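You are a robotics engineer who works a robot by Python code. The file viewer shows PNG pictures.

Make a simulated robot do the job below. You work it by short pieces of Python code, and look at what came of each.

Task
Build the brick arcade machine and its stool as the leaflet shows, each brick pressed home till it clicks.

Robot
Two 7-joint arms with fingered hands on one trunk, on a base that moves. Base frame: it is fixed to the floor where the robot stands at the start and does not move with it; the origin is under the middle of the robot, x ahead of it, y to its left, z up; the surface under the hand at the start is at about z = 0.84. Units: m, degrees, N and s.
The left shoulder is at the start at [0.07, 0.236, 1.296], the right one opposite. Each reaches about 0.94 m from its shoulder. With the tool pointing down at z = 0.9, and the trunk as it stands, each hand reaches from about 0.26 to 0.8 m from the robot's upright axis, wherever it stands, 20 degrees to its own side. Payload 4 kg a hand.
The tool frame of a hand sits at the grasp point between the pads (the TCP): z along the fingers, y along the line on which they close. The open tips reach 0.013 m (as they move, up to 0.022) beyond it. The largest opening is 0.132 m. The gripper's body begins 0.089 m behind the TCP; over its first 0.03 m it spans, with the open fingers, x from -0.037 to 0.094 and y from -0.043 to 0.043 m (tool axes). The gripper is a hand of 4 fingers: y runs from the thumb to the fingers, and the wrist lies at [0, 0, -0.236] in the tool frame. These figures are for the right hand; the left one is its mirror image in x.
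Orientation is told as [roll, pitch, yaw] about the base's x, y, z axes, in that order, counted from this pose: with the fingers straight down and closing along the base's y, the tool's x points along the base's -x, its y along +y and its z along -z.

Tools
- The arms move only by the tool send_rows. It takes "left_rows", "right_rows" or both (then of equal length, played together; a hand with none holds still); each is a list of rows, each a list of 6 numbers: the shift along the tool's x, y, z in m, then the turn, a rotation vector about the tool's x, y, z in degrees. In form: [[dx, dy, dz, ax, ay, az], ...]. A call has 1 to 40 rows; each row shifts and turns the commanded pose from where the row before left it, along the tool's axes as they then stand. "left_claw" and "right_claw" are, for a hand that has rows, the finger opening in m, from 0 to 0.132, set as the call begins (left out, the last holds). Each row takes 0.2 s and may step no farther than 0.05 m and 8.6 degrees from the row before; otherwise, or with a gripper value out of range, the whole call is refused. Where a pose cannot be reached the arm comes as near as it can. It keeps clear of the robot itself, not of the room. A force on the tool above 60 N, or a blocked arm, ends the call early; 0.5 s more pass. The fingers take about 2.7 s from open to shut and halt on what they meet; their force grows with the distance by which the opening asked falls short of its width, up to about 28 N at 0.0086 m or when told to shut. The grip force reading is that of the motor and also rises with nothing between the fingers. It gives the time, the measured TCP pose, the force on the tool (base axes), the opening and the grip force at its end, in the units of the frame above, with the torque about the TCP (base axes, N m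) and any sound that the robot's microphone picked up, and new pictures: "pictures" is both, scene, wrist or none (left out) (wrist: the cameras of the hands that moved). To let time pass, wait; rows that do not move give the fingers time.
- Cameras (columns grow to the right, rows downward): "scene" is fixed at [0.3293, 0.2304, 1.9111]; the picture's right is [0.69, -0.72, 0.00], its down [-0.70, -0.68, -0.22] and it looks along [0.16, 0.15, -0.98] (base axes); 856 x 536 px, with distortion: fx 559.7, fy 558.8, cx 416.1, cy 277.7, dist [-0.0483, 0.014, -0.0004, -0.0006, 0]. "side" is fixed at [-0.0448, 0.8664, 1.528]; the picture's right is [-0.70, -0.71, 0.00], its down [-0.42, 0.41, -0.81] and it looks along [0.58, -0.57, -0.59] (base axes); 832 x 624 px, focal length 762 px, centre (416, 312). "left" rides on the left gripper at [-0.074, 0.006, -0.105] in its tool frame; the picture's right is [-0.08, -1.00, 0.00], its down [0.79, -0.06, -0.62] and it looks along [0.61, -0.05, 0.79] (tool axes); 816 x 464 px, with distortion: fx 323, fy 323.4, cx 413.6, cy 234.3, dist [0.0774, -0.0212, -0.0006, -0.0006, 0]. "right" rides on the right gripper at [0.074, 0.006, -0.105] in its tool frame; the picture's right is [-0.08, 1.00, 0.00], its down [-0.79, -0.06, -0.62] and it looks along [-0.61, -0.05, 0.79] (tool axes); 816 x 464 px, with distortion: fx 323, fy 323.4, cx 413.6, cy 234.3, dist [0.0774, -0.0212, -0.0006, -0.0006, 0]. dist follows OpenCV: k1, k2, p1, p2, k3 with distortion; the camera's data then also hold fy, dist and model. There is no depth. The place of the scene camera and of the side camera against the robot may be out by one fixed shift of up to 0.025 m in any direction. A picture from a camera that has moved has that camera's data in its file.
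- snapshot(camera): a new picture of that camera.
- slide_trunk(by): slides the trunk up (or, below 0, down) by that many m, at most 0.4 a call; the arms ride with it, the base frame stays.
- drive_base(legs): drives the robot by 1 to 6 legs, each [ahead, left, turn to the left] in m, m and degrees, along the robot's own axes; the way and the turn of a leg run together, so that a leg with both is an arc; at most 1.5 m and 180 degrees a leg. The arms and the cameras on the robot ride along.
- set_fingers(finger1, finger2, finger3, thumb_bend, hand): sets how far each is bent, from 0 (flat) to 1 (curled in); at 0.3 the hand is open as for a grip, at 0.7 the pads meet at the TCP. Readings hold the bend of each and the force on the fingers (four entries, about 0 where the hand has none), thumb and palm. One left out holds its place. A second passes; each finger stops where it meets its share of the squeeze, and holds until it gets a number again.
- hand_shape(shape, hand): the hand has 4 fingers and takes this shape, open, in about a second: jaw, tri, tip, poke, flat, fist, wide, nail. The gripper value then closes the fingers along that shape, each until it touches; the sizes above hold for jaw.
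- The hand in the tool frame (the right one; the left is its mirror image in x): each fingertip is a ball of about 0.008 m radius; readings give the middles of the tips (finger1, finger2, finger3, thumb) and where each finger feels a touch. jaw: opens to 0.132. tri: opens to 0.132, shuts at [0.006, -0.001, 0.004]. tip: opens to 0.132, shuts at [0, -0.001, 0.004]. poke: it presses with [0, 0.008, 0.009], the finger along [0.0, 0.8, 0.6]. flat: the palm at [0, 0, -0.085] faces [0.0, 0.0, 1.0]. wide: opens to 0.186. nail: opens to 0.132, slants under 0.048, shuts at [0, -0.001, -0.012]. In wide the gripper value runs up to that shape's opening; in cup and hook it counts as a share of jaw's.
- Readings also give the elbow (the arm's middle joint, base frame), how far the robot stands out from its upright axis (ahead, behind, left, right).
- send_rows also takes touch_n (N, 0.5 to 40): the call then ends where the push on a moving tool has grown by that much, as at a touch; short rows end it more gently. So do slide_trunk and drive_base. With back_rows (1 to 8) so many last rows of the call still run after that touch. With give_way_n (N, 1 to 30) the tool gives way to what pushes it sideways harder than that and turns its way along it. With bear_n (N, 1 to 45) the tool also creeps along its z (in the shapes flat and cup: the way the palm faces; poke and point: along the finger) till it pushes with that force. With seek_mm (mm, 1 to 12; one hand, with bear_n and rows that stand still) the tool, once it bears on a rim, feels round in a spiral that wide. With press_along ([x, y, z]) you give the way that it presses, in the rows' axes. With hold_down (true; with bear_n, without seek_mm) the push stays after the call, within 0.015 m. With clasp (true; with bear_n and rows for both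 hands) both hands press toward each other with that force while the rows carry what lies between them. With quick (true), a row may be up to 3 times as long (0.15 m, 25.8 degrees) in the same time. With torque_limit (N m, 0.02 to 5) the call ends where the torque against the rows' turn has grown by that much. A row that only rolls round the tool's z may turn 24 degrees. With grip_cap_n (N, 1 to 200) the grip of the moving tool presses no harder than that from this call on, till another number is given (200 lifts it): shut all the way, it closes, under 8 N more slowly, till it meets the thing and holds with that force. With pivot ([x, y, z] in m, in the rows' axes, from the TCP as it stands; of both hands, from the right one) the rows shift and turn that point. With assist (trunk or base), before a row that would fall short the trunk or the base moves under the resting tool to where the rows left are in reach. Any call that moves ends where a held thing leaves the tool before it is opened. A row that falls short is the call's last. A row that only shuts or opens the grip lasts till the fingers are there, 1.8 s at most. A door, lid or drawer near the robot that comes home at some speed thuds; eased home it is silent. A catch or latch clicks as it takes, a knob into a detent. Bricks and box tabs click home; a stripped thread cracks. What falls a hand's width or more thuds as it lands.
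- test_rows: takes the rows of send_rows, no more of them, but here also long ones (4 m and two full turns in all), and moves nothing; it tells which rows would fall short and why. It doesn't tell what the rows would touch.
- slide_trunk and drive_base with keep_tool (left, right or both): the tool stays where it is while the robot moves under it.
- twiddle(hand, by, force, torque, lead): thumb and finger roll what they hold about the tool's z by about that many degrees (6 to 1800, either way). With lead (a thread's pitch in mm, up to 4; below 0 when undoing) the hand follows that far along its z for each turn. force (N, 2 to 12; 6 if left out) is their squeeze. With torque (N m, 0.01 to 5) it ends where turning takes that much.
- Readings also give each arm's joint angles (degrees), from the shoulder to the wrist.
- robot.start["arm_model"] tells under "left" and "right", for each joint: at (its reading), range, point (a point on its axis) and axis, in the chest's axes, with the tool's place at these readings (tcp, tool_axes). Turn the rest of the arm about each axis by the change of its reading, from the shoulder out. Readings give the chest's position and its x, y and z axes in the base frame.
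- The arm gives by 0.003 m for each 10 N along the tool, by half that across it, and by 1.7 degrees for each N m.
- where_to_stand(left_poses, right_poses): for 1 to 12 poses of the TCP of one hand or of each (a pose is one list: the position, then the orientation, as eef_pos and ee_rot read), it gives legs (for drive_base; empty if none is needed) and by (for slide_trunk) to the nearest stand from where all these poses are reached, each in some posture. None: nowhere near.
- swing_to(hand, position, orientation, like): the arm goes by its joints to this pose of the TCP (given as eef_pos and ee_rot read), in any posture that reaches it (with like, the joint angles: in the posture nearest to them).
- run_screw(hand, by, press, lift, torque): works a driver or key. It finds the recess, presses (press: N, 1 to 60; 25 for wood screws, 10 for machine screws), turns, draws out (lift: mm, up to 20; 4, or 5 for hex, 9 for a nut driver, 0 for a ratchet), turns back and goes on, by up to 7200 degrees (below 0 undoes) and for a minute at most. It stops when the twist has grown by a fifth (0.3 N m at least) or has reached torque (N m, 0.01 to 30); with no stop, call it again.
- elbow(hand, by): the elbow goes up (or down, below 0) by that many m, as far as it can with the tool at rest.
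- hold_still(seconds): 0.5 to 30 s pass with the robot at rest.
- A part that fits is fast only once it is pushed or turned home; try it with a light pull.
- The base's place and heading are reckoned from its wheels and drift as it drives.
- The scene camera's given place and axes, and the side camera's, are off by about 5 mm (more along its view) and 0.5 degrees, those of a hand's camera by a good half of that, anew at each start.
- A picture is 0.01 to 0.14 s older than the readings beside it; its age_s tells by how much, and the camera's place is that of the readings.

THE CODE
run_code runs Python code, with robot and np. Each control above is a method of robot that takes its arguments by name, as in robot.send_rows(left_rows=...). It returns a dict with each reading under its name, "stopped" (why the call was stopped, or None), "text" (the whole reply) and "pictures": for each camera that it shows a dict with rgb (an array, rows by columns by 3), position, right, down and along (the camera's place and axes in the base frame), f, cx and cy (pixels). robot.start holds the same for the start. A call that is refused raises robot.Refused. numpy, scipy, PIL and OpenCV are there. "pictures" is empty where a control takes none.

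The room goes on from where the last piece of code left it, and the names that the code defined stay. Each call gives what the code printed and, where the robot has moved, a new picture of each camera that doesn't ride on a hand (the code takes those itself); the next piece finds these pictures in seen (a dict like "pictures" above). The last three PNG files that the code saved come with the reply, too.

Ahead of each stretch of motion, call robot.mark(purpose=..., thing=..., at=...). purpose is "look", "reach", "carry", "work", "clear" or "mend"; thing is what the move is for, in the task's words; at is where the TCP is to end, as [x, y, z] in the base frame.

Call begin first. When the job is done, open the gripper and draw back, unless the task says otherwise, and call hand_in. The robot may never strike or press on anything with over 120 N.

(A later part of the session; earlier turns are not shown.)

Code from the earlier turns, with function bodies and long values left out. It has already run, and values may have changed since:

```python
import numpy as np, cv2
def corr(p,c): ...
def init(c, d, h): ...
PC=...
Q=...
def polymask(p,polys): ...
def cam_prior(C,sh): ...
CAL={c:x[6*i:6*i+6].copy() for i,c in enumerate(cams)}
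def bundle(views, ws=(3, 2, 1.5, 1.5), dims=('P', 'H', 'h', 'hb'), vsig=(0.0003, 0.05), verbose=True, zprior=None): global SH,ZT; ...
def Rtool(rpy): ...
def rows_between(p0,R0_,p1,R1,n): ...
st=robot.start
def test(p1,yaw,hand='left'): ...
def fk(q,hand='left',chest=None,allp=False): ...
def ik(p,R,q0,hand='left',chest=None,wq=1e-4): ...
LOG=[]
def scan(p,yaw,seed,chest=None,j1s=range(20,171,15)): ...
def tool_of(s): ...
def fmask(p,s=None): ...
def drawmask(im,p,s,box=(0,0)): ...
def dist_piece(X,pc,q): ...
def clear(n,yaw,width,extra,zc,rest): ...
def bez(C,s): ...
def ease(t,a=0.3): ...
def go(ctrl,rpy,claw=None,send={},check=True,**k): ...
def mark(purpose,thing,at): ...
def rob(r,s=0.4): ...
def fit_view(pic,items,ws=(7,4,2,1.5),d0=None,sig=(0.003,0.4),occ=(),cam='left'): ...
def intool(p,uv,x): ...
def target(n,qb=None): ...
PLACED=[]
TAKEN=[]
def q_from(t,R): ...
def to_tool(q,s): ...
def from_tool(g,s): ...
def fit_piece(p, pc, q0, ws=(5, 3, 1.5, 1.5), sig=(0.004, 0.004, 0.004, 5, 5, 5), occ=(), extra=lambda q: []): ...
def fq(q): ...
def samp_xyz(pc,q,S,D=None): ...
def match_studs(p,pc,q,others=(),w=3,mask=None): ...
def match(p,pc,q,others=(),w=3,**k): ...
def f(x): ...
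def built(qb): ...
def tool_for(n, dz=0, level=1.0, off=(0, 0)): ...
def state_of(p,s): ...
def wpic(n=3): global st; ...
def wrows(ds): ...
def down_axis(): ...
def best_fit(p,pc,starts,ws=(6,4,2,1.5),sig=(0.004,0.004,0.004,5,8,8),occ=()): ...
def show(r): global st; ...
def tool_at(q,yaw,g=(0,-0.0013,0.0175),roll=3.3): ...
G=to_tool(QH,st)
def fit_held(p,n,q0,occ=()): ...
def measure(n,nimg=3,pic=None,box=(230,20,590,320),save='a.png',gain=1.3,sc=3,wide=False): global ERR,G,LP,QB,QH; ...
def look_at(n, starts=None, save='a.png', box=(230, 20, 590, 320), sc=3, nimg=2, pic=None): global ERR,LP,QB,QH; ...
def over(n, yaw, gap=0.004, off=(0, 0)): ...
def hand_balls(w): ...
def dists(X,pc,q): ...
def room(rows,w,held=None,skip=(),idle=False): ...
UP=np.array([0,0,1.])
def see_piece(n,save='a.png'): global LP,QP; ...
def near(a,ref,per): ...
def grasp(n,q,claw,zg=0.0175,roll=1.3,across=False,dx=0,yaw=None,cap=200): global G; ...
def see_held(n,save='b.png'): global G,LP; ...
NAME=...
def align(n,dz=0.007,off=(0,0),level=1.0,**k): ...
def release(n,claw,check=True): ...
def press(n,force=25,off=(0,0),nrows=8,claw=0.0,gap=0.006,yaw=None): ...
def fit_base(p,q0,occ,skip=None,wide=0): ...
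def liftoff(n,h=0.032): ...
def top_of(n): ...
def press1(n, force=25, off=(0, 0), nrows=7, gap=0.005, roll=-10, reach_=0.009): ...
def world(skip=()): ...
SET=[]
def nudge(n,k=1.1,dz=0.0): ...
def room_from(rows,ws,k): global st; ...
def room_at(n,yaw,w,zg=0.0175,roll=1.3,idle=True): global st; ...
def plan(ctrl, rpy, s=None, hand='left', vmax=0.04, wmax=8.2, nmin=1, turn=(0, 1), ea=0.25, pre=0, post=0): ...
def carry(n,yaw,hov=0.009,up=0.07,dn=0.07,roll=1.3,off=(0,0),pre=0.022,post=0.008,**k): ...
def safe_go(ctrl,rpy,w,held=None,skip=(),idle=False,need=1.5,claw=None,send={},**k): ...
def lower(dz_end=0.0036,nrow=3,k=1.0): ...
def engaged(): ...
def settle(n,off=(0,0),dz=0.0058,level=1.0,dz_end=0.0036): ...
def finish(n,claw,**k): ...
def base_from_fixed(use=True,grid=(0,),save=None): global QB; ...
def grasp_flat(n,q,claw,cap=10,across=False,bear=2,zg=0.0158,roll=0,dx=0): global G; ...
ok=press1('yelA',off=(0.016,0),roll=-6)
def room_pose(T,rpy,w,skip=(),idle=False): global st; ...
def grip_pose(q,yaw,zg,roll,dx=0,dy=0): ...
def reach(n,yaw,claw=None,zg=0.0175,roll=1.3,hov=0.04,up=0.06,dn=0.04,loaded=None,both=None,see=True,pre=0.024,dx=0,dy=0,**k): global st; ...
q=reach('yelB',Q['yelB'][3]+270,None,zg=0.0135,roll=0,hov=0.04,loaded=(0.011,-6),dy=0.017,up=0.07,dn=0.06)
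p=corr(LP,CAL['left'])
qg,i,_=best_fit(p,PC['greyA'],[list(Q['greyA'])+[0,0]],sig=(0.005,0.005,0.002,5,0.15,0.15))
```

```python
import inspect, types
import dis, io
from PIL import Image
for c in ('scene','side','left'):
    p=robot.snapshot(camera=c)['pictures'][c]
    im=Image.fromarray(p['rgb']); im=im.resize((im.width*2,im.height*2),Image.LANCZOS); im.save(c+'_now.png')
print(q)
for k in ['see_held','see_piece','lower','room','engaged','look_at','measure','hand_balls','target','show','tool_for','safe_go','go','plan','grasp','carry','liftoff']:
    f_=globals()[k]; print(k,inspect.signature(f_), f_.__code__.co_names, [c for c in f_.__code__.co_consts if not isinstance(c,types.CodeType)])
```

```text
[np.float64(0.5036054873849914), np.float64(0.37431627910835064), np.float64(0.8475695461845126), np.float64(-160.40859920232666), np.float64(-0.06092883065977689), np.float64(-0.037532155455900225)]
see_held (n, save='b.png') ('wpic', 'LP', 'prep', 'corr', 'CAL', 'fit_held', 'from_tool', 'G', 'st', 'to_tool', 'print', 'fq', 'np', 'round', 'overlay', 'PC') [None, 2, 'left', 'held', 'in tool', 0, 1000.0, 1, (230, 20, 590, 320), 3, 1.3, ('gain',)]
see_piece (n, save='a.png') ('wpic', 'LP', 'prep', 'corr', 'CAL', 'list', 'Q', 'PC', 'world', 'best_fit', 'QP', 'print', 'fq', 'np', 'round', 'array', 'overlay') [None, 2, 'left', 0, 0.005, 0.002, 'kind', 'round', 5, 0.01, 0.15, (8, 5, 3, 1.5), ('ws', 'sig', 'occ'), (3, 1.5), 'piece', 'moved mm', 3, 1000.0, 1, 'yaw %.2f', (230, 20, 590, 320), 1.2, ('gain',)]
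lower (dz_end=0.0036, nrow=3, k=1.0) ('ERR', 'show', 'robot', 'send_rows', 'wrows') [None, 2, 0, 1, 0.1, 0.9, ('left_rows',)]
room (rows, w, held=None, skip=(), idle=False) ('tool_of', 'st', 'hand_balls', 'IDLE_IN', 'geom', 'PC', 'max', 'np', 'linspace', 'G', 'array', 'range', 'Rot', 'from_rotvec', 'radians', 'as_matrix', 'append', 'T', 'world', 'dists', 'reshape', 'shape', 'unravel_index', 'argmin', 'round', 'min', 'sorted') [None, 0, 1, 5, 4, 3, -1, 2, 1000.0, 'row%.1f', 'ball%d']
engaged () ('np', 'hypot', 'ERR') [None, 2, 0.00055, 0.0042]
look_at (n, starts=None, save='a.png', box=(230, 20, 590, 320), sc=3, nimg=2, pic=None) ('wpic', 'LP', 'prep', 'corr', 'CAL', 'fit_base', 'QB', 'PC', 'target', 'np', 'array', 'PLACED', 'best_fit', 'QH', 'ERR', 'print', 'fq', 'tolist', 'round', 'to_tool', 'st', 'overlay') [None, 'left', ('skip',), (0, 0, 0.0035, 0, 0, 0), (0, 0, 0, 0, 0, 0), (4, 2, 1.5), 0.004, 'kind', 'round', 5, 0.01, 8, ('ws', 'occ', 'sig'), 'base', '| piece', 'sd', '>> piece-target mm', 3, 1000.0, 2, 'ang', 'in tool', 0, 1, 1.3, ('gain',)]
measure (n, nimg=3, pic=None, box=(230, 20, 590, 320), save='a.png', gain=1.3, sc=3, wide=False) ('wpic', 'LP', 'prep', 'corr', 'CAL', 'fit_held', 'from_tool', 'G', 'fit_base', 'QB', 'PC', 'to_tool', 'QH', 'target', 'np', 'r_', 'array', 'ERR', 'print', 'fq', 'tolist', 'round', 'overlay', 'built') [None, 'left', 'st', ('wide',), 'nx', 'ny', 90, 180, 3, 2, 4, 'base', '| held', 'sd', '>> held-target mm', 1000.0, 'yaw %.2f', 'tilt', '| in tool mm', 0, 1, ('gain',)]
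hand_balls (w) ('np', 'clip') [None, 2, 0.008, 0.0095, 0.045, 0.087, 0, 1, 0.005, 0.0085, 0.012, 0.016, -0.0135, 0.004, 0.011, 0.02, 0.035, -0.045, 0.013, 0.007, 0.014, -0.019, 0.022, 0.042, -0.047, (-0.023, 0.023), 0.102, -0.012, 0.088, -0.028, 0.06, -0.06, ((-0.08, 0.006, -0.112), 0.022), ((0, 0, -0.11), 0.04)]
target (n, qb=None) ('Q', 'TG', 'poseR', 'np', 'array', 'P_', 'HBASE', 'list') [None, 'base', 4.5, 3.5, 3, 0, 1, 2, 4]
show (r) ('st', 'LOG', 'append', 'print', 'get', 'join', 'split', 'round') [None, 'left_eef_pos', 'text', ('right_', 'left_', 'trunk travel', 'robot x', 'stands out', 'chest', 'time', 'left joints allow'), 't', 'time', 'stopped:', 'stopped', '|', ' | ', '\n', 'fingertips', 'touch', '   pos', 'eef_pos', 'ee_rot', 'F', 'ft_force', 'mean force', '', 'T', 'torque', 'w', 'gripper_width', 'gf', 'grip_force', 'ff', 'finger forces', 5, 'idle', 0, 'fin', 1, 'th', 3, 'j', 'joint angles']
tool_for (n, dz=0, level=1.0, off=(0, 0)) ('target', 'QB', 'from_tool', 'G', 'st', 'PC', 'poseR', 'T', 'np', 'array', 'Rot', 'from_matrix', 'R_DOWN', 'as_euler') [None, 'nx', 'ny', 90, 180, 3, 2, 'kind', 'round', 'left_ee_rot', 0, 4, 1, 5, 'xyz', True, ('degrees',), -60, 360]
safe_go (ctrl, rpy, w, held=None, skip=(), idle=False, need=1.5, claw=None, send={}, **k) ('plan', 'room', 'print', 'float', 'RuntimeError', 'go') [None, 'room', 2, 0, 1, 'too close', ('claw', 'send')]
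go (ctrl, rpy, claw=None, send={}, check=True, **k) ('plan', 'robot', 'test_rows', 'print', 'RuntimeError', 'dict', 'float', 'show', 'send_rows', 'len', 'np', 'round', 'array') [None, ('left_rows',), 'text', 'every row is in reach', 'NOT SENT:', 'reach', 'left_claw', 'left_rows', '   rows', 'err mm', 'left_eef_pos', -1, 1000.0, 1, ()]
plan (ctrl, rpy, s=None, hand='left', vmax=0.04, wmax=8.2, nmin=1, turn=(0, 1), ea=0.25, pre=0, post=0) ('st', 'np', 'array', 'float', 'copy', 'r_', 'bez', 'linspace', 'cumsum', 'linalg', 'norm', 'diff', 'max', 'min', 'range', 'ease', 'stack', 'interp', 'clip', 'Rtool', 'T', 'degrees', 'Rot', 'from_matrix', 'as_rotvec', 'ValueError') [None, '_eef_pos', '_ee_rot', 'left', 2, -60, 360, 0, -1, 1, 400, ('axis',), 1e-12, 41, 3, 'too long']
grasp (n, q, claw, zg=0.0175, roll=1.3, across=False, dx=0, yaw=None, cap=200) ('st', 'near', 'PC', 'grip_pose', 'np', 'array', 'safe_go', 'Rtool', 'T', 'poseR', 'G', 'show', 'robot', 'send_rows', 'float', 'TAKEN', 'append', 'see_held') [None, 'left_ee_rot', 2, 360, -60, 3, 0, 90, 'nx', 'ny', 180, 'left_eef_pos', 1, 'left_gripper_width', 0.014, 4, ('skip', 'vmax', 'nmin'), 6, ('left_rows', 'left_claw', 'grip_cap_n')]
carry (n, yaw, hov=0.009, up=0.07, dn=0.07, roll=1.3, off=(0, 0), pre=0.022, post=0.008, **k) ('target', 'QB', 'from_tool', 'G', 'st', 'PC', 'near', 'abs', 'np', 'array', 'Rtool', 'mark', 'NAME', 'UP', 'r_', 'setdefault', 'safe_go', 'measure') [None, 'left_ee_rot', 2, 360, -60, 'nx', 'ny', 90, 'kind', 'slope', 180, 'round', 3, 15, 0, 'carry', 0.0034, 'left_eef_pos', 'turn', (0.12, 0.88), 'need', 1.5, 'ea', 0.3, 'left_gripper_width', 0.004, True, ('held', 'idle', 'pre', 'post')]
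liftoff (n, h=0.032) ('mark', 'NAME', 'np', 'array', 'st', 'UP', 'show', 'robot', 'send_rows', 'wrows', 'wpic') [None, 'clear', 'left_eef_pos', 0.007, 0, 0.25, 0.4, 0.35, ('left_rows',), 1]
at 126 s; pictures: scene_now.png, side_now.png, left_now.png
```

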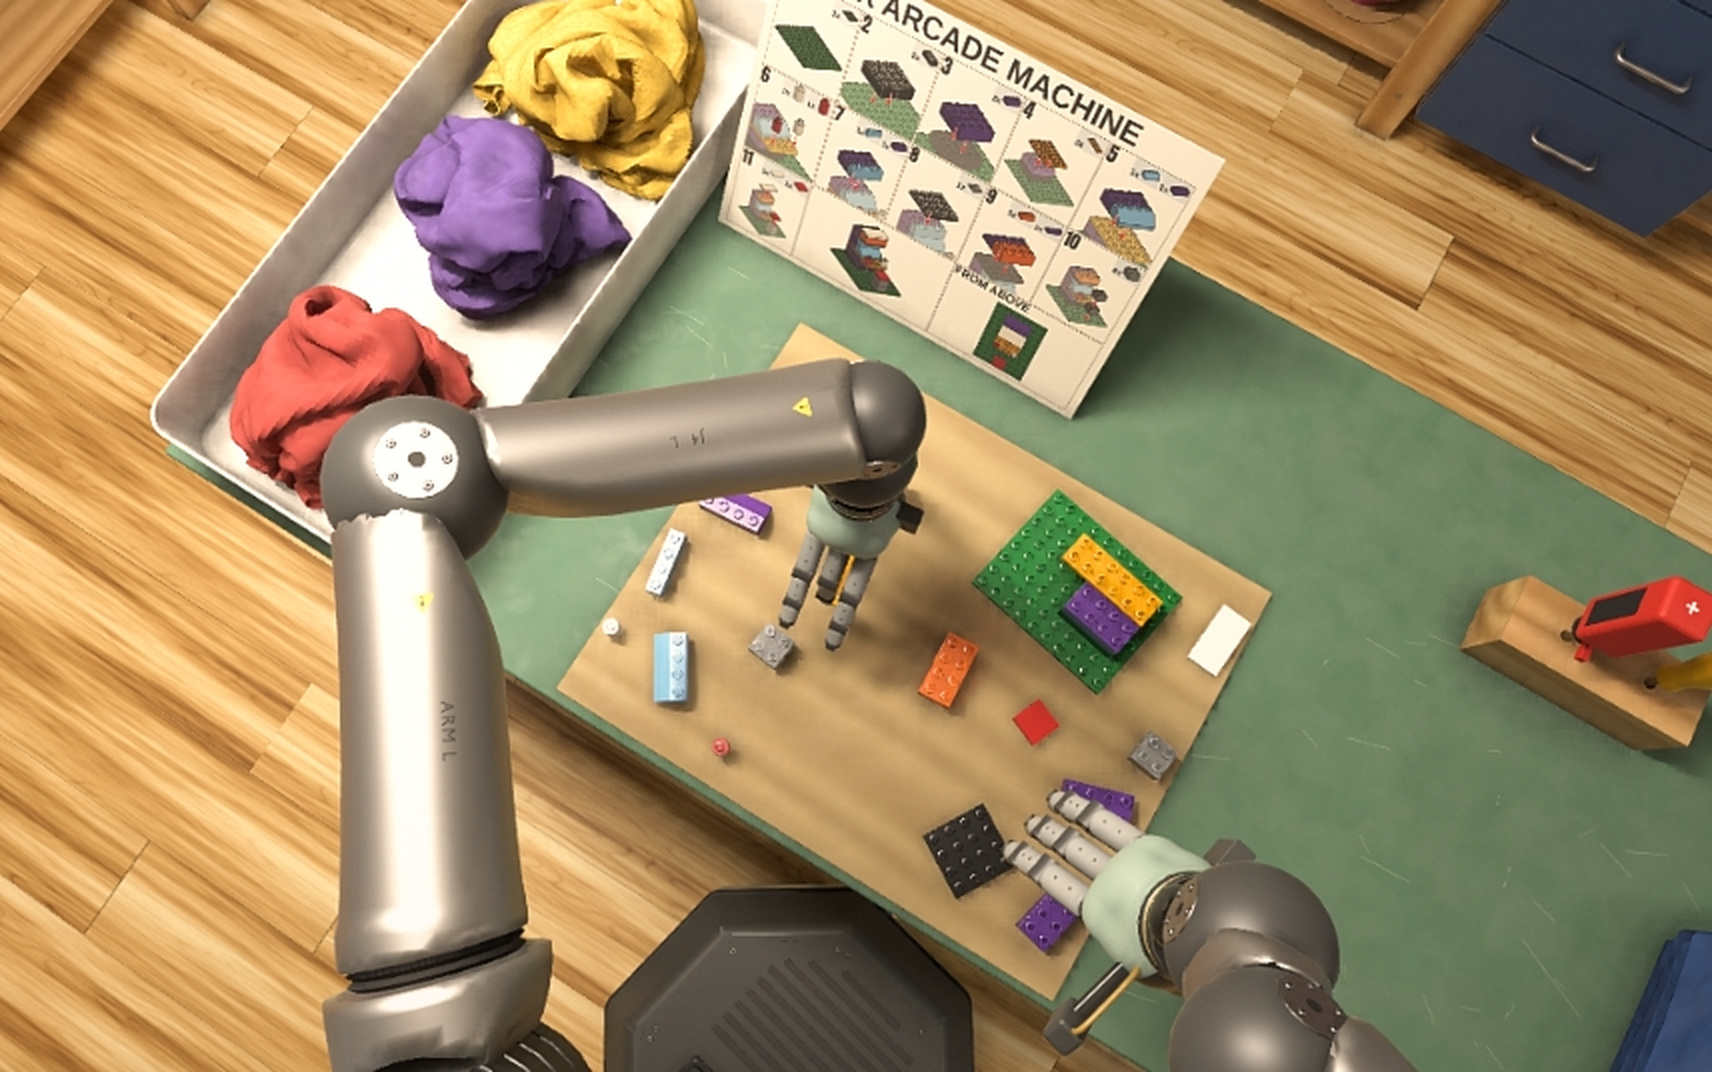

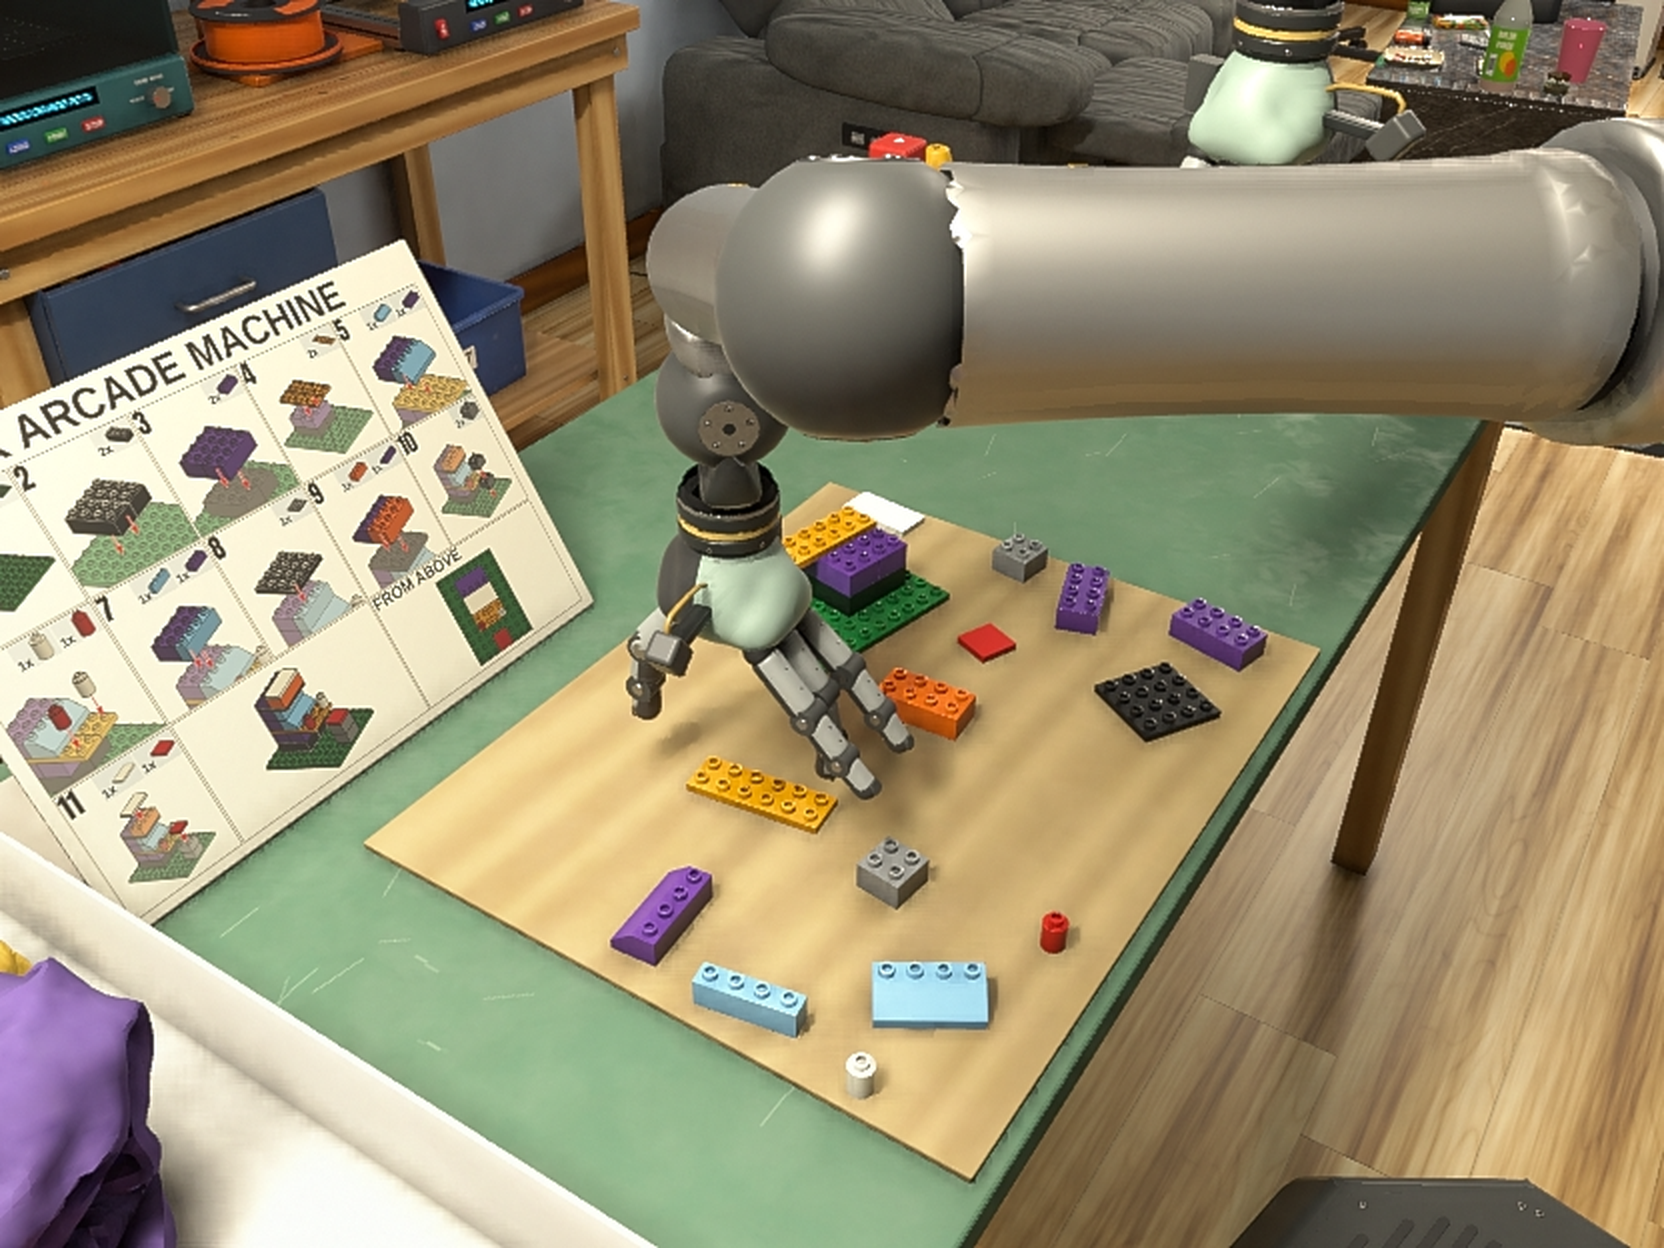

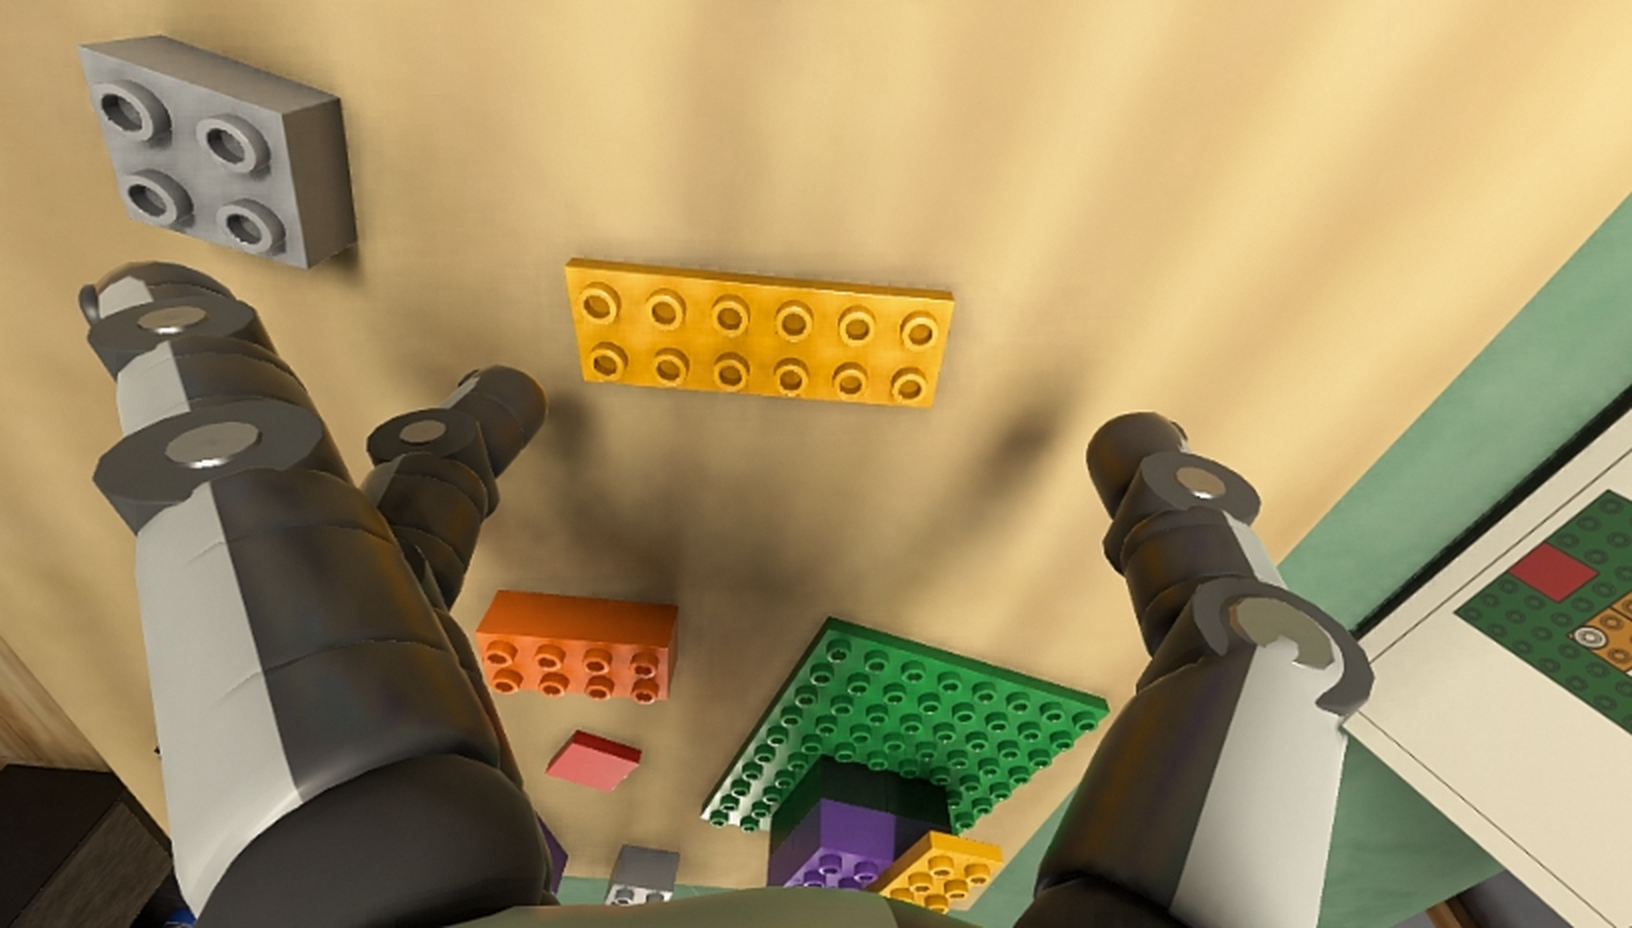

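```python
def grasp_flat(n,q,claw,cap=10,across=False,bear=2,zg=0.0158,roll=0,dx=0,dy=0,open_to=None,need=1.5,yaw=None):
    global G
    y0=st['left_ee_rot'][2]; y0+=360*(y0<-60)
    if yaw is None: yaw=near(q[3]+(0 if across else 90),y0,90 if PC[n]['nx']==PC[n]['ny'] else 180)
    T,rpy=grip_pose(q,yaw,zg,roll,dx,dy); p0=np.array(st['left_eef_pos'])
    safe_go([[T[0],T[1],(p0[2]+T[2])/2],T],rpy,open_to or st['left_gripper_width'],skip=(n,),vmax=0.012,nmin=4,claw=open_to,need=need)
    show(robot.send_rows(left_rows=[[0]*6]*3,bear_n=bear))
    G=to_tool(q,st); see_held(n,None)
    show(robot.send_rows(left_rows=[[0]*6]*4,left_claw=float(claw),grip_cap_n=cap,bear_n=bear)); TAKEN.append(n)
    see_held(n)
qq=list(q); 
for dy in (0.014,0.015,0.016,0.017):
    T,rpy=grip_pose(qq,109.6,0.0158,0,0,dy); print(dy,np.round(T,4),room_pose(T,rpy,0.132,skip=('yelB',)),room_pose(T,rpy,0.132,skip=('yelB',),idle=True))
g=see_piece('greyA',save=None); print(Q['greyA'])
```

```text
0.014 [0.5163 0.3788 0.8634] [(0.2, 'greyA', 'ball6'), (78.7, 'orange', 'ball9')] [(0.2, 'greyA', 'ball6'), (71.5, 'pslope', 'ball16')]
0.015 [0.5173 0.3792 0.8634] [(0.9, 'greyA', 'ball6'), (78.8, 'orange', 'ball9')] [(0.9, 'greyA', 'ball6'), (70.9, 'pslope', 'ball16')]
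0.016 [0.5182 0.3795 0.8634] [(1.7, 'greyA', 'ball6'), (78.9, 'orange', 'ball9')] [(1.7, 'greyA', 'ball6'), (70.4, 'pslope', 'ball16')]
0.017 [0.5191 0.3799 0.8634] [(2.5, 'greyA', 'ball6'), (78.7, 'pslope', 'ball8')] [(2.5, 'greyA', 'ball6'), (69.9, 'pslope', 'ball16')]
piece greyA (0.3902 0.3693 0.8477 | -84.19 -0.07 -0.10) moved mm [0.3 0.1 1.4] yaw -0.34 {'n': 177, 'med': 0.12, 'inl': 1.0, 'sd': array([0.24, 0.2 , 0.35, 0.19, 0.13, 0.13])}
[np.float64(0.3898499245780158), np.float64(0.3691448789472197), np.float64(0.8463147432793512), np.float64(-83.85708208003032)]
at 126 s; pictures: none, as the robot has not moved
```

```python
q=qq
mark('reach',NAME['yelB'],grip_pose(q,109.6,0.0158,0,0,0.016)[0])
grasp_flat('yelB',q,0.058,cap=18,dy=0.016,open_to=0.132,need=0,yaw=109.6)
```

```text
room [(1.7, 'greyA', 'row4.8', 'ball6'), (78.9, 'orange', 'row4.8', 'ball9')]
t 127.3 stopped: None | 
   pos [0.5182, 0.3801, 0.8635] [0.0, -0.2, 109.6] F [0.0, 0.8, -0.3]  T [0.0, 0.0, 0.0] w 0.1322 gf 0.2 ff [0.1, 0.0, 0.0, 0.0, 0.0] idle [-22.5, 101.1, -10.8] fin [0.1, 74.4, 4.3] th [0.2, -75.7, 2.9] touch  j [92, 55, -115, 92, -66, 0, -34]
   rows 5 err mm [-0.   0.6  0.1]
t 128.2 stopped: None | 
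   pos [0.5201, 0.3791, 0.8598] [-0.1, -0.2, 109.6] F [-0.4, -0.4, 0.5] [0.29, 0.12, 0.0] T [-0.01, -0.01, 0.01] w 0.1322 gf 0.1 ff [0.0, 0.0, 0.1, 0.0, 0.1] idle [-22.5, 101.1, -10.8] fin [0.1, 74.4, 4.3] th [0.2, -75.7, 2.9] touch  j [91, 55, -115, 92, -66, 0, -34]
held (0.5035 0.3748 0.8470 | -160.37 -0.25 -0.15) {'n': 462, 'med': 0.1, 'inl': 0.98, 'sd': array([0.05, 0.09, 0.12, 0.13, 0.23, 0.2 ])} in tool [ 0.  15.9 13.7]
t 130.7 stopped: None | 
   pos [0.5199, 0.3795, 0.8638] [0.0, -0.2, 109.6] F [-1.0, -0.2, 5.2] [-0.88, -0.1, 3.95] T [-0.04, 0.09, -0.01] w 0.0778 gf 6.8 ff [0.1, 7.3, 0.0, 0.1, 1.9] idle [-22.5, 95.1, -6.2] fin [-0.2, 42.9, 5.7] th [-0.4, -53.0, 3.8] touch [None, [0.1, 44.3, 13.3], None, [0.2, -50.0, 11.0]] j [92, 55, -115, 92, -66, 0, -34]
held (0.5053 0.3764 0.8467 | -160.67 -0.26 0.12) {'n': 337, 'med': 0.1, 'inl': 0.99, 'sd': array([0.14, 0.22, 0.35, 0.32, 0.37, 0.54])} in tool [-0.1 12.3 17.1]
at 131 s; pictures: scene, side, b.png
```

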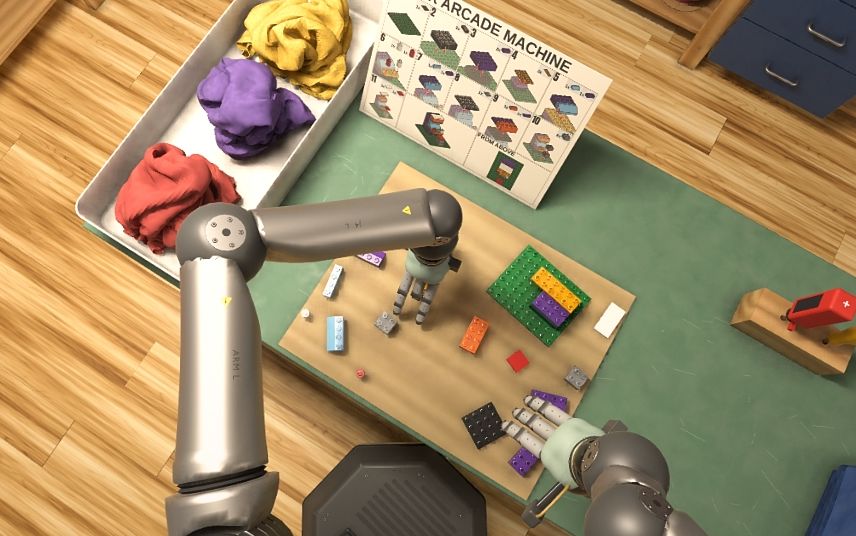

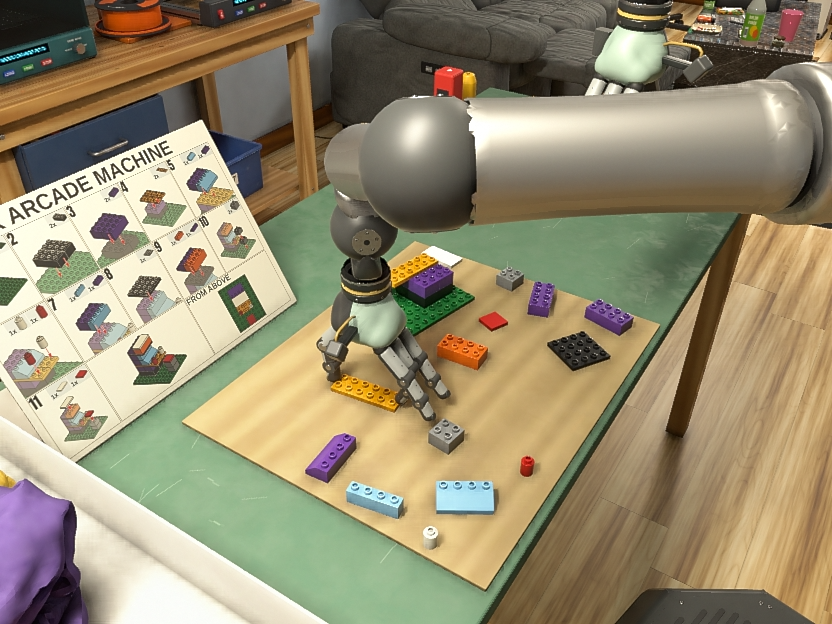

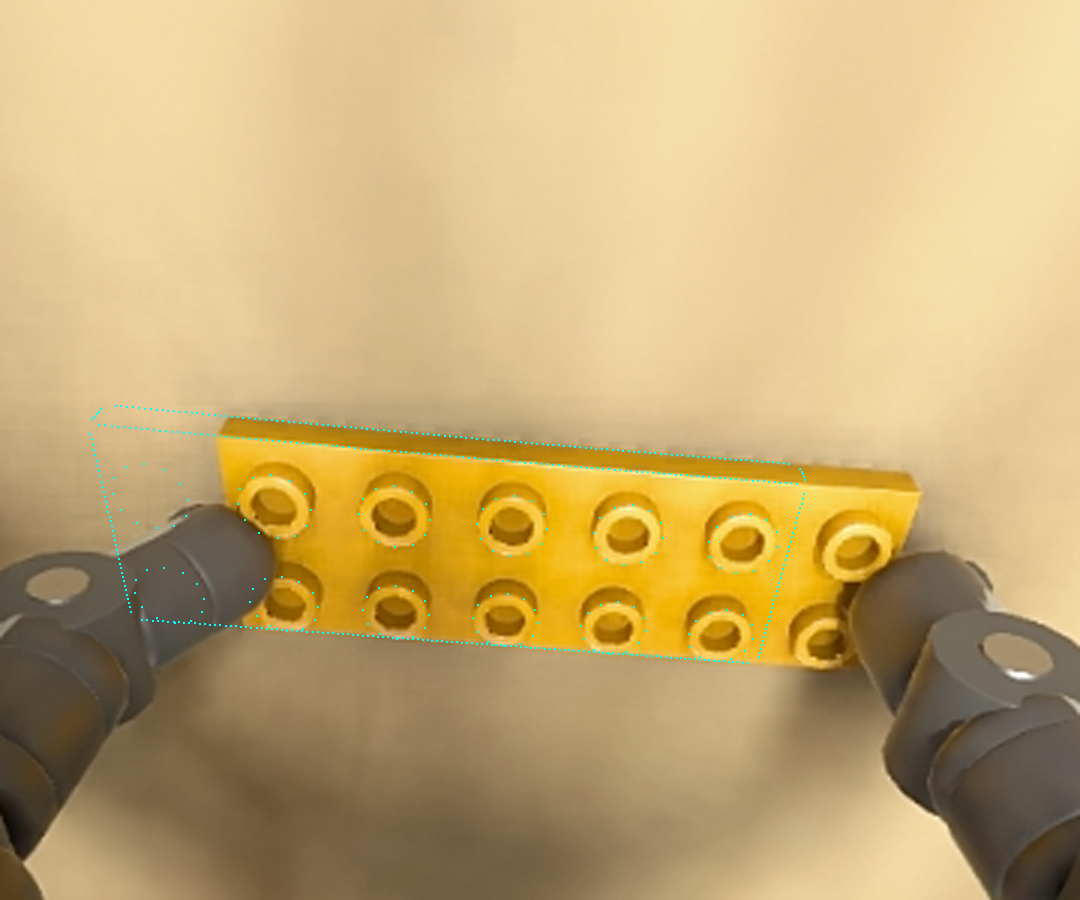

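```python
print(G)
G=(np.array(G[0])+[0,-0.016,0],G[1]); see_held('yelB')
for r in LOG[-26:]:
    if isinstance(r,dict): print(r['time'],r['left_eef_pos'],r['left_gripper_width'],r['left_grip_force'],r['left_finger forces'],np.round(np.array(r['left_fingertips'])[[1,3]]*1e3,1).tolist(),[l for l in r['text'].split('\n') if 'touch' in l])
    else: print(str(r)[:200])
```

```text
(array([-0.0001,  0.0123,  0.0171]), array([[-0.0038,  1.    , -0.0071],
       [ 1.    ,  0.0038, -0.0017],
       [-0.0017, -0.0071, -1.    ]]))
held (0.5205 0.3816 0.8465 | -160.58 -0.28 -0.08) {'n': 404, 'med': 0.1, 'inl': 0.99, 'sd': array([0.07, 0.11, 0.17, 0.2 , 0.25, 0.34])} in tool [ 0.1 -3.7 17.3]
time: 85.8
left_eef_pos: [0.534, 0.4756, 0.901]
left_ee_rot: [1.7, 0.0, 130.8]
left_ft_force: [-0.7, 0.4, 0.8]
left_torque: [0.03, 0.0, -0.01]
left_gripper_width: 0.0776
left_grip_force: 0.1
left_shap
time: 87.0
left_eef_pos: [0.5352, 0.474, 0.8637]
left_ee_rot: [1.3, 0.0, 130.7]
left_ft_force: [0.3, -0.6, -0.2]
left_torque: [0.01, -0.01, -0.03]
left_gripper_width: 0.0776
left_grip_force: 0.1
left_
time: 88.9
left_eef_pos: [0.535, 0.474, 0.8638]
left_ee_rot: [1.3, 0.0, 130.7]
left_ft_force: [0.8, 0.4, 0.2]
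left_mean force: [0.15, 0.01, -0.22]
left_torque: [-0.01, 0.0, -0.01]
left_gripper_width: 
time: 92.8
left_eef_pos: [0.6527, 0.1828, 0.8992]
left_ee_rot: [0.9, 0.2, 90.7]
left_ft_force: [0.1, -0.1, -0.3]
left_torque: [-0.02, 0.01, 0.03]
left_gripper_width: 0.0563
left_grip_force: 28.5
left_
time: 93.7
left_eef_pos: [0.6524, 0.1805, 0.8961]
left_ee_rot: [1.2, -0.9, 90.7]
left_ft_force: [0.6, 0.6, -0.7]
left_torque: [0.0, 0.03, 0.0]
left_gripper_width: 0.0563
left_grip_force: 27.8
left_sha
time: 94.6
left_eef_pos: [0.6536, 0.1804, 0.8918]
left_ee_rot: [1.2, -0.9, 90.7]
left_ft_force: [-0.1, -0.5, 1.3]
left_torque: [-0.02, -0.01, 0.08]
left_gripper_width: 0.0563
left_grip_force: 27.7
lef
time: 96.2
left_eef_pos: [0.6535, 0.1817, 0.8919]
left_ee_rot: [1.2, -0.9, 90.7]
left_ft_force: [0.3, -0.1, 0.7]
left_mean force: [0.01, -0.02, 0.99]
left_torque: [-0.01, 0.0, -0.03]
left_gripper_widt
time: 97.8
left_eef_pos: [0.7002, 0.1808, 0.9269]
left_ee_rot: [-9.9, 0.2, 90.7]
left_ft_force: [-0.7, -0.2, -0.3]
left_torque: [0.02, 0.02, 0.07]
left_gripper_width: 0.0785
left_grip_force: 0.0
left_
time: 99.7
left_eef_pos: [0.6992, 0.1816, 0.9106]
left_ee_rot: [-8.5, 0.0, 90.7]
left_ft_force: [-1.1, 2.5, 25.6]
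left_mean force: [-1.04, 1.83, 13.45]
left_torque: [0.04, 1.16, -0.13]
left_gripper_wi
time: 103.6
left_eef_pos: [0.6406, 0.3997, 0.8929]
left_ee_rot: [-0.1, 0.0, 27.5]
left_ft_force: [0.2, -0.1, -0.3]
left_torque: [0.01, 0.0, 0.0]
left_gripper_width: 0.1115
left_grip_force: 0.2
left_sh
time: 104.8
left_eef_pos: [0.6379, 0.4, 0.8611]
left_ee_rot: [0.0, 0.1, 27.5]
left_ft_force: [-0.6, 0.6, 0.4]
left_torque: [-0.03, -0.02, 0.01]
left_gripper_width: 0.1115
left_grip_force: 0.1
left_sha
time: 105.9
left_eef_pos: [0.6379, 0.4004, 0.8593]
left_ee_rot: [-0.1, 0.0, 27.5]
left_ft_force: [0.6, -0.9, 0.2]
left_mean force: [0.27, 0.07, 0.26]
left_torque: [0.0, -0.02, -0.02]
left_gripper_widt
time: 107.4
left_eef_pos: [0.6389, 0.401, 0.8613]
left_ee_rot: [0.1, -0.1, 27.7]
left_ft_force: [-1.8, 1.3, 5.5]
left_mean force: [-0.43, 0.6, 4.52]
left_torque: [0.02, 0.03, 0.03]
left_gripper_width:
time: 108.7
left_eef_pos: [0.639, 0.4009, 0.8616]
left_ee_rot: [-0.1, -0.1, 27.6]
left_ft_force: [-1.8, 2.4, 7.6]
left_mean force: [-1.71, 2.28, 6.38]
left_torque: [-0.04, -0.01, -0.03]
left_gripper_w
time: 109.8
left_eef_pos: [0.6395, 0.3986, 0.8747]
left_ee_rot: [-0.1, -0.1, 27.5]
left_ft_force: [0.4, -0.3, -0.1]
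left_torque: [-0.02, 0.0, 0.0]
left_gripper_width: 0.0751
left_grip_force: 18.0
left
time: 112.4
left_eef_pos: [0.6497, 0.1875, 0.9189]
left_ee_rot: [-1.1, 0.2, 0.9]
left_ft_force: [0.2, 0.0, 1.5]
left_torque: [0.05, 0.03, 0.0]
left_gripper_width: 0.0751
left_grip_force: 17.9
left_sha
time: 113.6
left_eef_pos: [0.6483, 0.1877, 0.9134]
left_ee_rot: [-1.1, 0.2, 0.9]
left_ft_force: [-0.4, 0.4, 0.0]
left_torque: [-0.01, 0.0, 0.01]
left_gripper_width: 0.0751
left_grip_force: 17.2
left_s
time: 114.4
left_eef_pos: [0.6493, 0.1877, 0.9117]
left_ee_rot: [-1.2, 0.1, 0.9]
left_ft_force: [0.0, -0.7, -1.3]
left_torque: [-0.03, -0.02, 0.03]
left_gripper_width: 0.0751
left_grip_force: 18.0
lef
time: 115.1
left_eef_pos: [0.6479, 0.1874, 0.9123]
left_ee_rot: [-1.2, 0.1, 0.9]
left_ft_force: [-1.6, 1.2, 2.3]
left_torque: [-0.01, 0.02, 0.0]
left_gripper_width: 0.0752
left_grip_force: 17.8
left_s
time: 116.5
left_eef_pos: [0.6485, 0.1863, 0.9101]
left_ee_rot: [-1.1, 0.2, 0.9]
left_ft_force: [0.4, 0.4, 0.7]
left_mean force: [-0.1, 0.46, 1.46]
left_torque: [0.0, -0.02, -0.01]
left_gripper_width:
time: 119.0
left_eef_pos: [0.6507, 0.1002, 0.9303]
left_ee_rot: [-6.0, 0.1, 0.5]
left_ft_force: [0.2, 0.8, 0.3]
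left_torque: [-0.01, 0.0, -0.01]
left_gripper_width: 0.1141
left_grip_force: 0.1
left_sh
time: 120.9
left_eef_pos: [0.6512, 0.099, 0.9174]
left_ee_rot: [-3.5, -0.5, 0.6]
left_ft_force: [-1.1, -2.7, 22.9]
left_mean force: [-0.08, -2.23, 14.74]
left_torque: [1.59, -0.07, 0.06]
left_gripper_
time: 126.0
left_eef_pos: [0.5181, 0.3809, 0.8999]
left_ee_rot: [-0.1, -0.2, 109.6]
left_ft_force: [0.3, -0.5, 0.2]
left_torque: [-0.02, -0.03, 0.0]
left_gripper_width: 0.1127
left_grip_force: 0.0
lef
time: 127.3
left_eef_pos: [0.5182, 0.3801, 0.8635]
left_ee_rot: [0.0, -0.2, 109.6]
left_ft_force: [0.0, 0.8, -0.3]
left_torque: [0.0, 0.0, 0.0]
left_gripper_width: 0.1322
left_grip_force: 0.2
left_sha
time: 128.2
left_eef_pos: [0.5201, 0.3791, 0.8598]
left_ee_rot: [-0.1, -0.2, 109.6]
left_ft_force: [-0.4, -0.4, 0.5]
left_mean force: [0.29, 0.12, 0.0]
left_torque: [-0.01, -0.01, 0.01]
left_gripper_w
time: 130.7
left_eef_pos: [0.5199, 0.3795, 0.8638]
left_ee_rot: [0.0, -0.2, 109.6]
left_ft_force: [-1.0, -0.2, 5.2]
left_mean force: [-0.88, -0.1, 3.95]
left_torque: [-0.04, 0.09, -0.01]
left_gripper_
at 131 s; pictures: b.png
```

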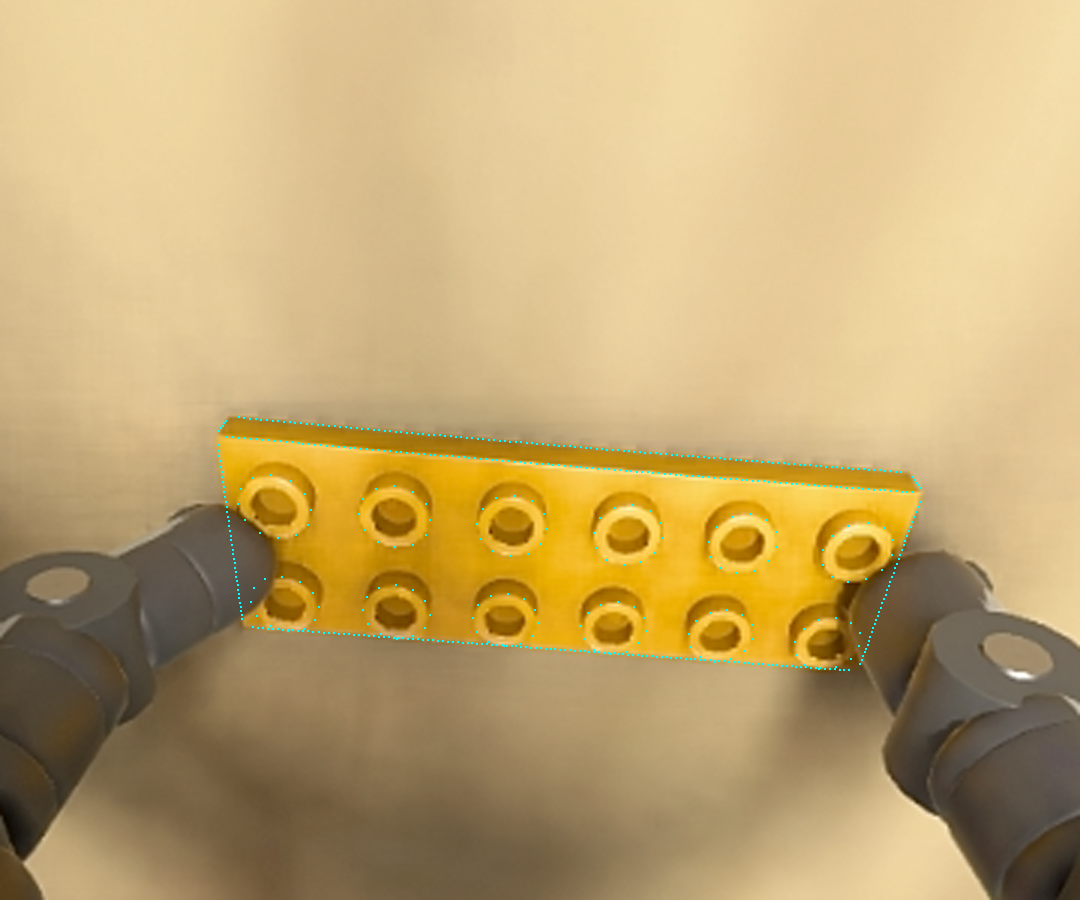

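```python
for r in LOG[-16:]:
    if any(('time: %s'%t) in r for t in ('107.4','108.7','109.8','130.7')): print('\n'.join(l for l in r.split('\n') if not l.startswith(('right','chest','stands','robot x','trunk','left_elbow','left joints')))); print()
```

```text
time: 107.4
left_eef_pos: [0.6389, 0.401, 0.8613]
left_ee_rot: [0.1, -0.1, 27.7]
left_ft_force: [-1.8, 1.3, 5.5]
left_mean force: [-0.43, 0.6, 4.52]
left_torque: [0.02, 0.03, 0.03]
left_gripper_width: 0.0749
left_grip_force: 8.3
left_shape: tip
left_bend: [0.08, 0.49, 0.07, 0.46]
left_finger forces: [0.1, 8.7, 0.0, 0.1, 4.0, 0.1]
left_fingertips: [[-0.0231, 0.0963, -0.0068], [-0.0004, 0.041, 0.0046], [0.0233, 0.0969, -0.0083], [0.0005, -0.0509, 0.0036]]
left_touch: [-, [-0.0001, 0.0432, 0.012], -, [-0.0005, -0.0496, 0.008]]
left_joint angles: [91.3, 35.3, -124.2, 55.9, -61.7, 18.6, -127.2]

time: 108.7
left_eef_pos: [0.639, 0.4009, 0.8616]
left_ee_rot: [-0.1, -0.1, 27.6]
left_ft_force: [-1.8, 2.4, 7.6]
left_mean force: [-1.71, 2.28, 6.38]
left_torque: [-0.04, -0.01, -0.03]
left_gripper_width: 0.0707
left_grip_force: 18.3
left_shape: tip
left_bend: [0.22, 0.49, 0.13, 0.48]
left_finger forces: [0.0, 16.3, 0.0, 0.0, 15.8, 0.0]
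left_fingertips: [[-0.0224, 0.0812, 0.0019], [-0.0004, 0.041, 0.0046], [0.0224, 0.091, -0.0033], [0.0002, -0.0467, 0.0034]]
left_touch: [-, [0.0005, 0.0432, 0.0126], -, [0.0, -0.0477, 0.0072]]
left_joint angles: [91.3, 35.4, -124.1, 55.9, -61.7, 18.7, -127.2]

time: 109.8
left_eef_pos: [0.6395, 0.3986, 0.8747]
left_ee_rot: [-0.1, -0.1, 27.5]
left_ft_force: [0.4, -0.3, -0.1]
left_torque: [-0.02, 0.0, 0.0]
left_gripper_width: 0.0751
left_grip_force: 18.0
left_shape: tip
left_bend: [0.27, 0.51, 0.18, 0.44]
left_finger forces: [0.0, 16.5, 0.0, 0.1, 16.9, 0.0]
left_fingertips: [[-0.0234, 0.0785, 0.0032], [0.0003, 0.0393, 0.0053], [0.0232, 0.0847, 0.0012], [-0.0001, -0.05, 0.0036]]
left_touch: [-, [0.0007, 0.0406, 0.0139], -, [0.0004, -0.0518, 0.0125]]
left_joint angles: [92.9, 36.0, -123.9, 57.3, -62.9, 18.6, -127.1]

time: 130.7
left_eef_pos: [0.5199, 0.3795, 0.8638]
left_ee_rot: [0.0, -0.2, 109.6]
left_ft_force: [-1.0, -0.2, 5.2]
left_mean force: [-0.88, -0.1, 3.95]
left_torque: [-0.04, 0.09, -0.01]
left_gripper_width: 0.0778
left_grip_force: 6.8
left_shape: tip
left_bend: [0.09, 0.49, 0.08, 0.44]
left_finger forces: [0.1, 7.3, 0.0, 0.1, 1.9, 0.1]
left_fingertips: [[-0.0225, 0.0951, -0.0062], [-0.0002, 0.0429, 0.0057], [0.0227, 0.0949, -0.0047], [-0.0004, -0.053, 0.0038]]
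left_touch: [-, [0.0001, 0.0443, 0.0133], -, [0.0002, -0.05, 0.011]]
left_joint angles: [91.7, 55.3, -114.9, 92.1, -66.5, -0.1, -33.8]
at 131 s; pictures: none, as the robot has not moved
```

```python
show(robot.send_rows(left_rows=wrows([[0,0,-0.0011]]*2+[[0,0,0]]*3),left_claw=0.058,grip_cap_n=18))
see_held('yelB')
```

```text
t 132.2 stopped: None | 
   pos [0.5196, 0.3792, 0.864] [-0.2, -0.2, 109.5] F [-4.1, 0.9, 10.9] [-2.64, -0.2, 10.51] T [0.06, -0.08, -0.07] w 0.0725 gf 17.9 ff [0.0, 18.3, 0.0, 0.0, 14.6] idle [-22.8, 81.5, 2.5] fin [-0.2, 42.9, 5.7] th [0.4, -48.9, 3.1] touch [None, [-0.6, 44.1, 12.7], None, [-0.4, -46.3, 8.4]] j [92, 55, -115, 92, -66, 0, -34]
held (0.5204 0.3816 0.8464 | -160.62 -0.35 -0.05) {'n': 390, 'med': 0.1, 'inl': 0.98, 'sd': array([0.08, 0.11, 0.18, 0.2 , 0.25, 0.35])} in tool [-0.  -4.  17.7]
at 132 s; pictures: scene, side, b.png
```

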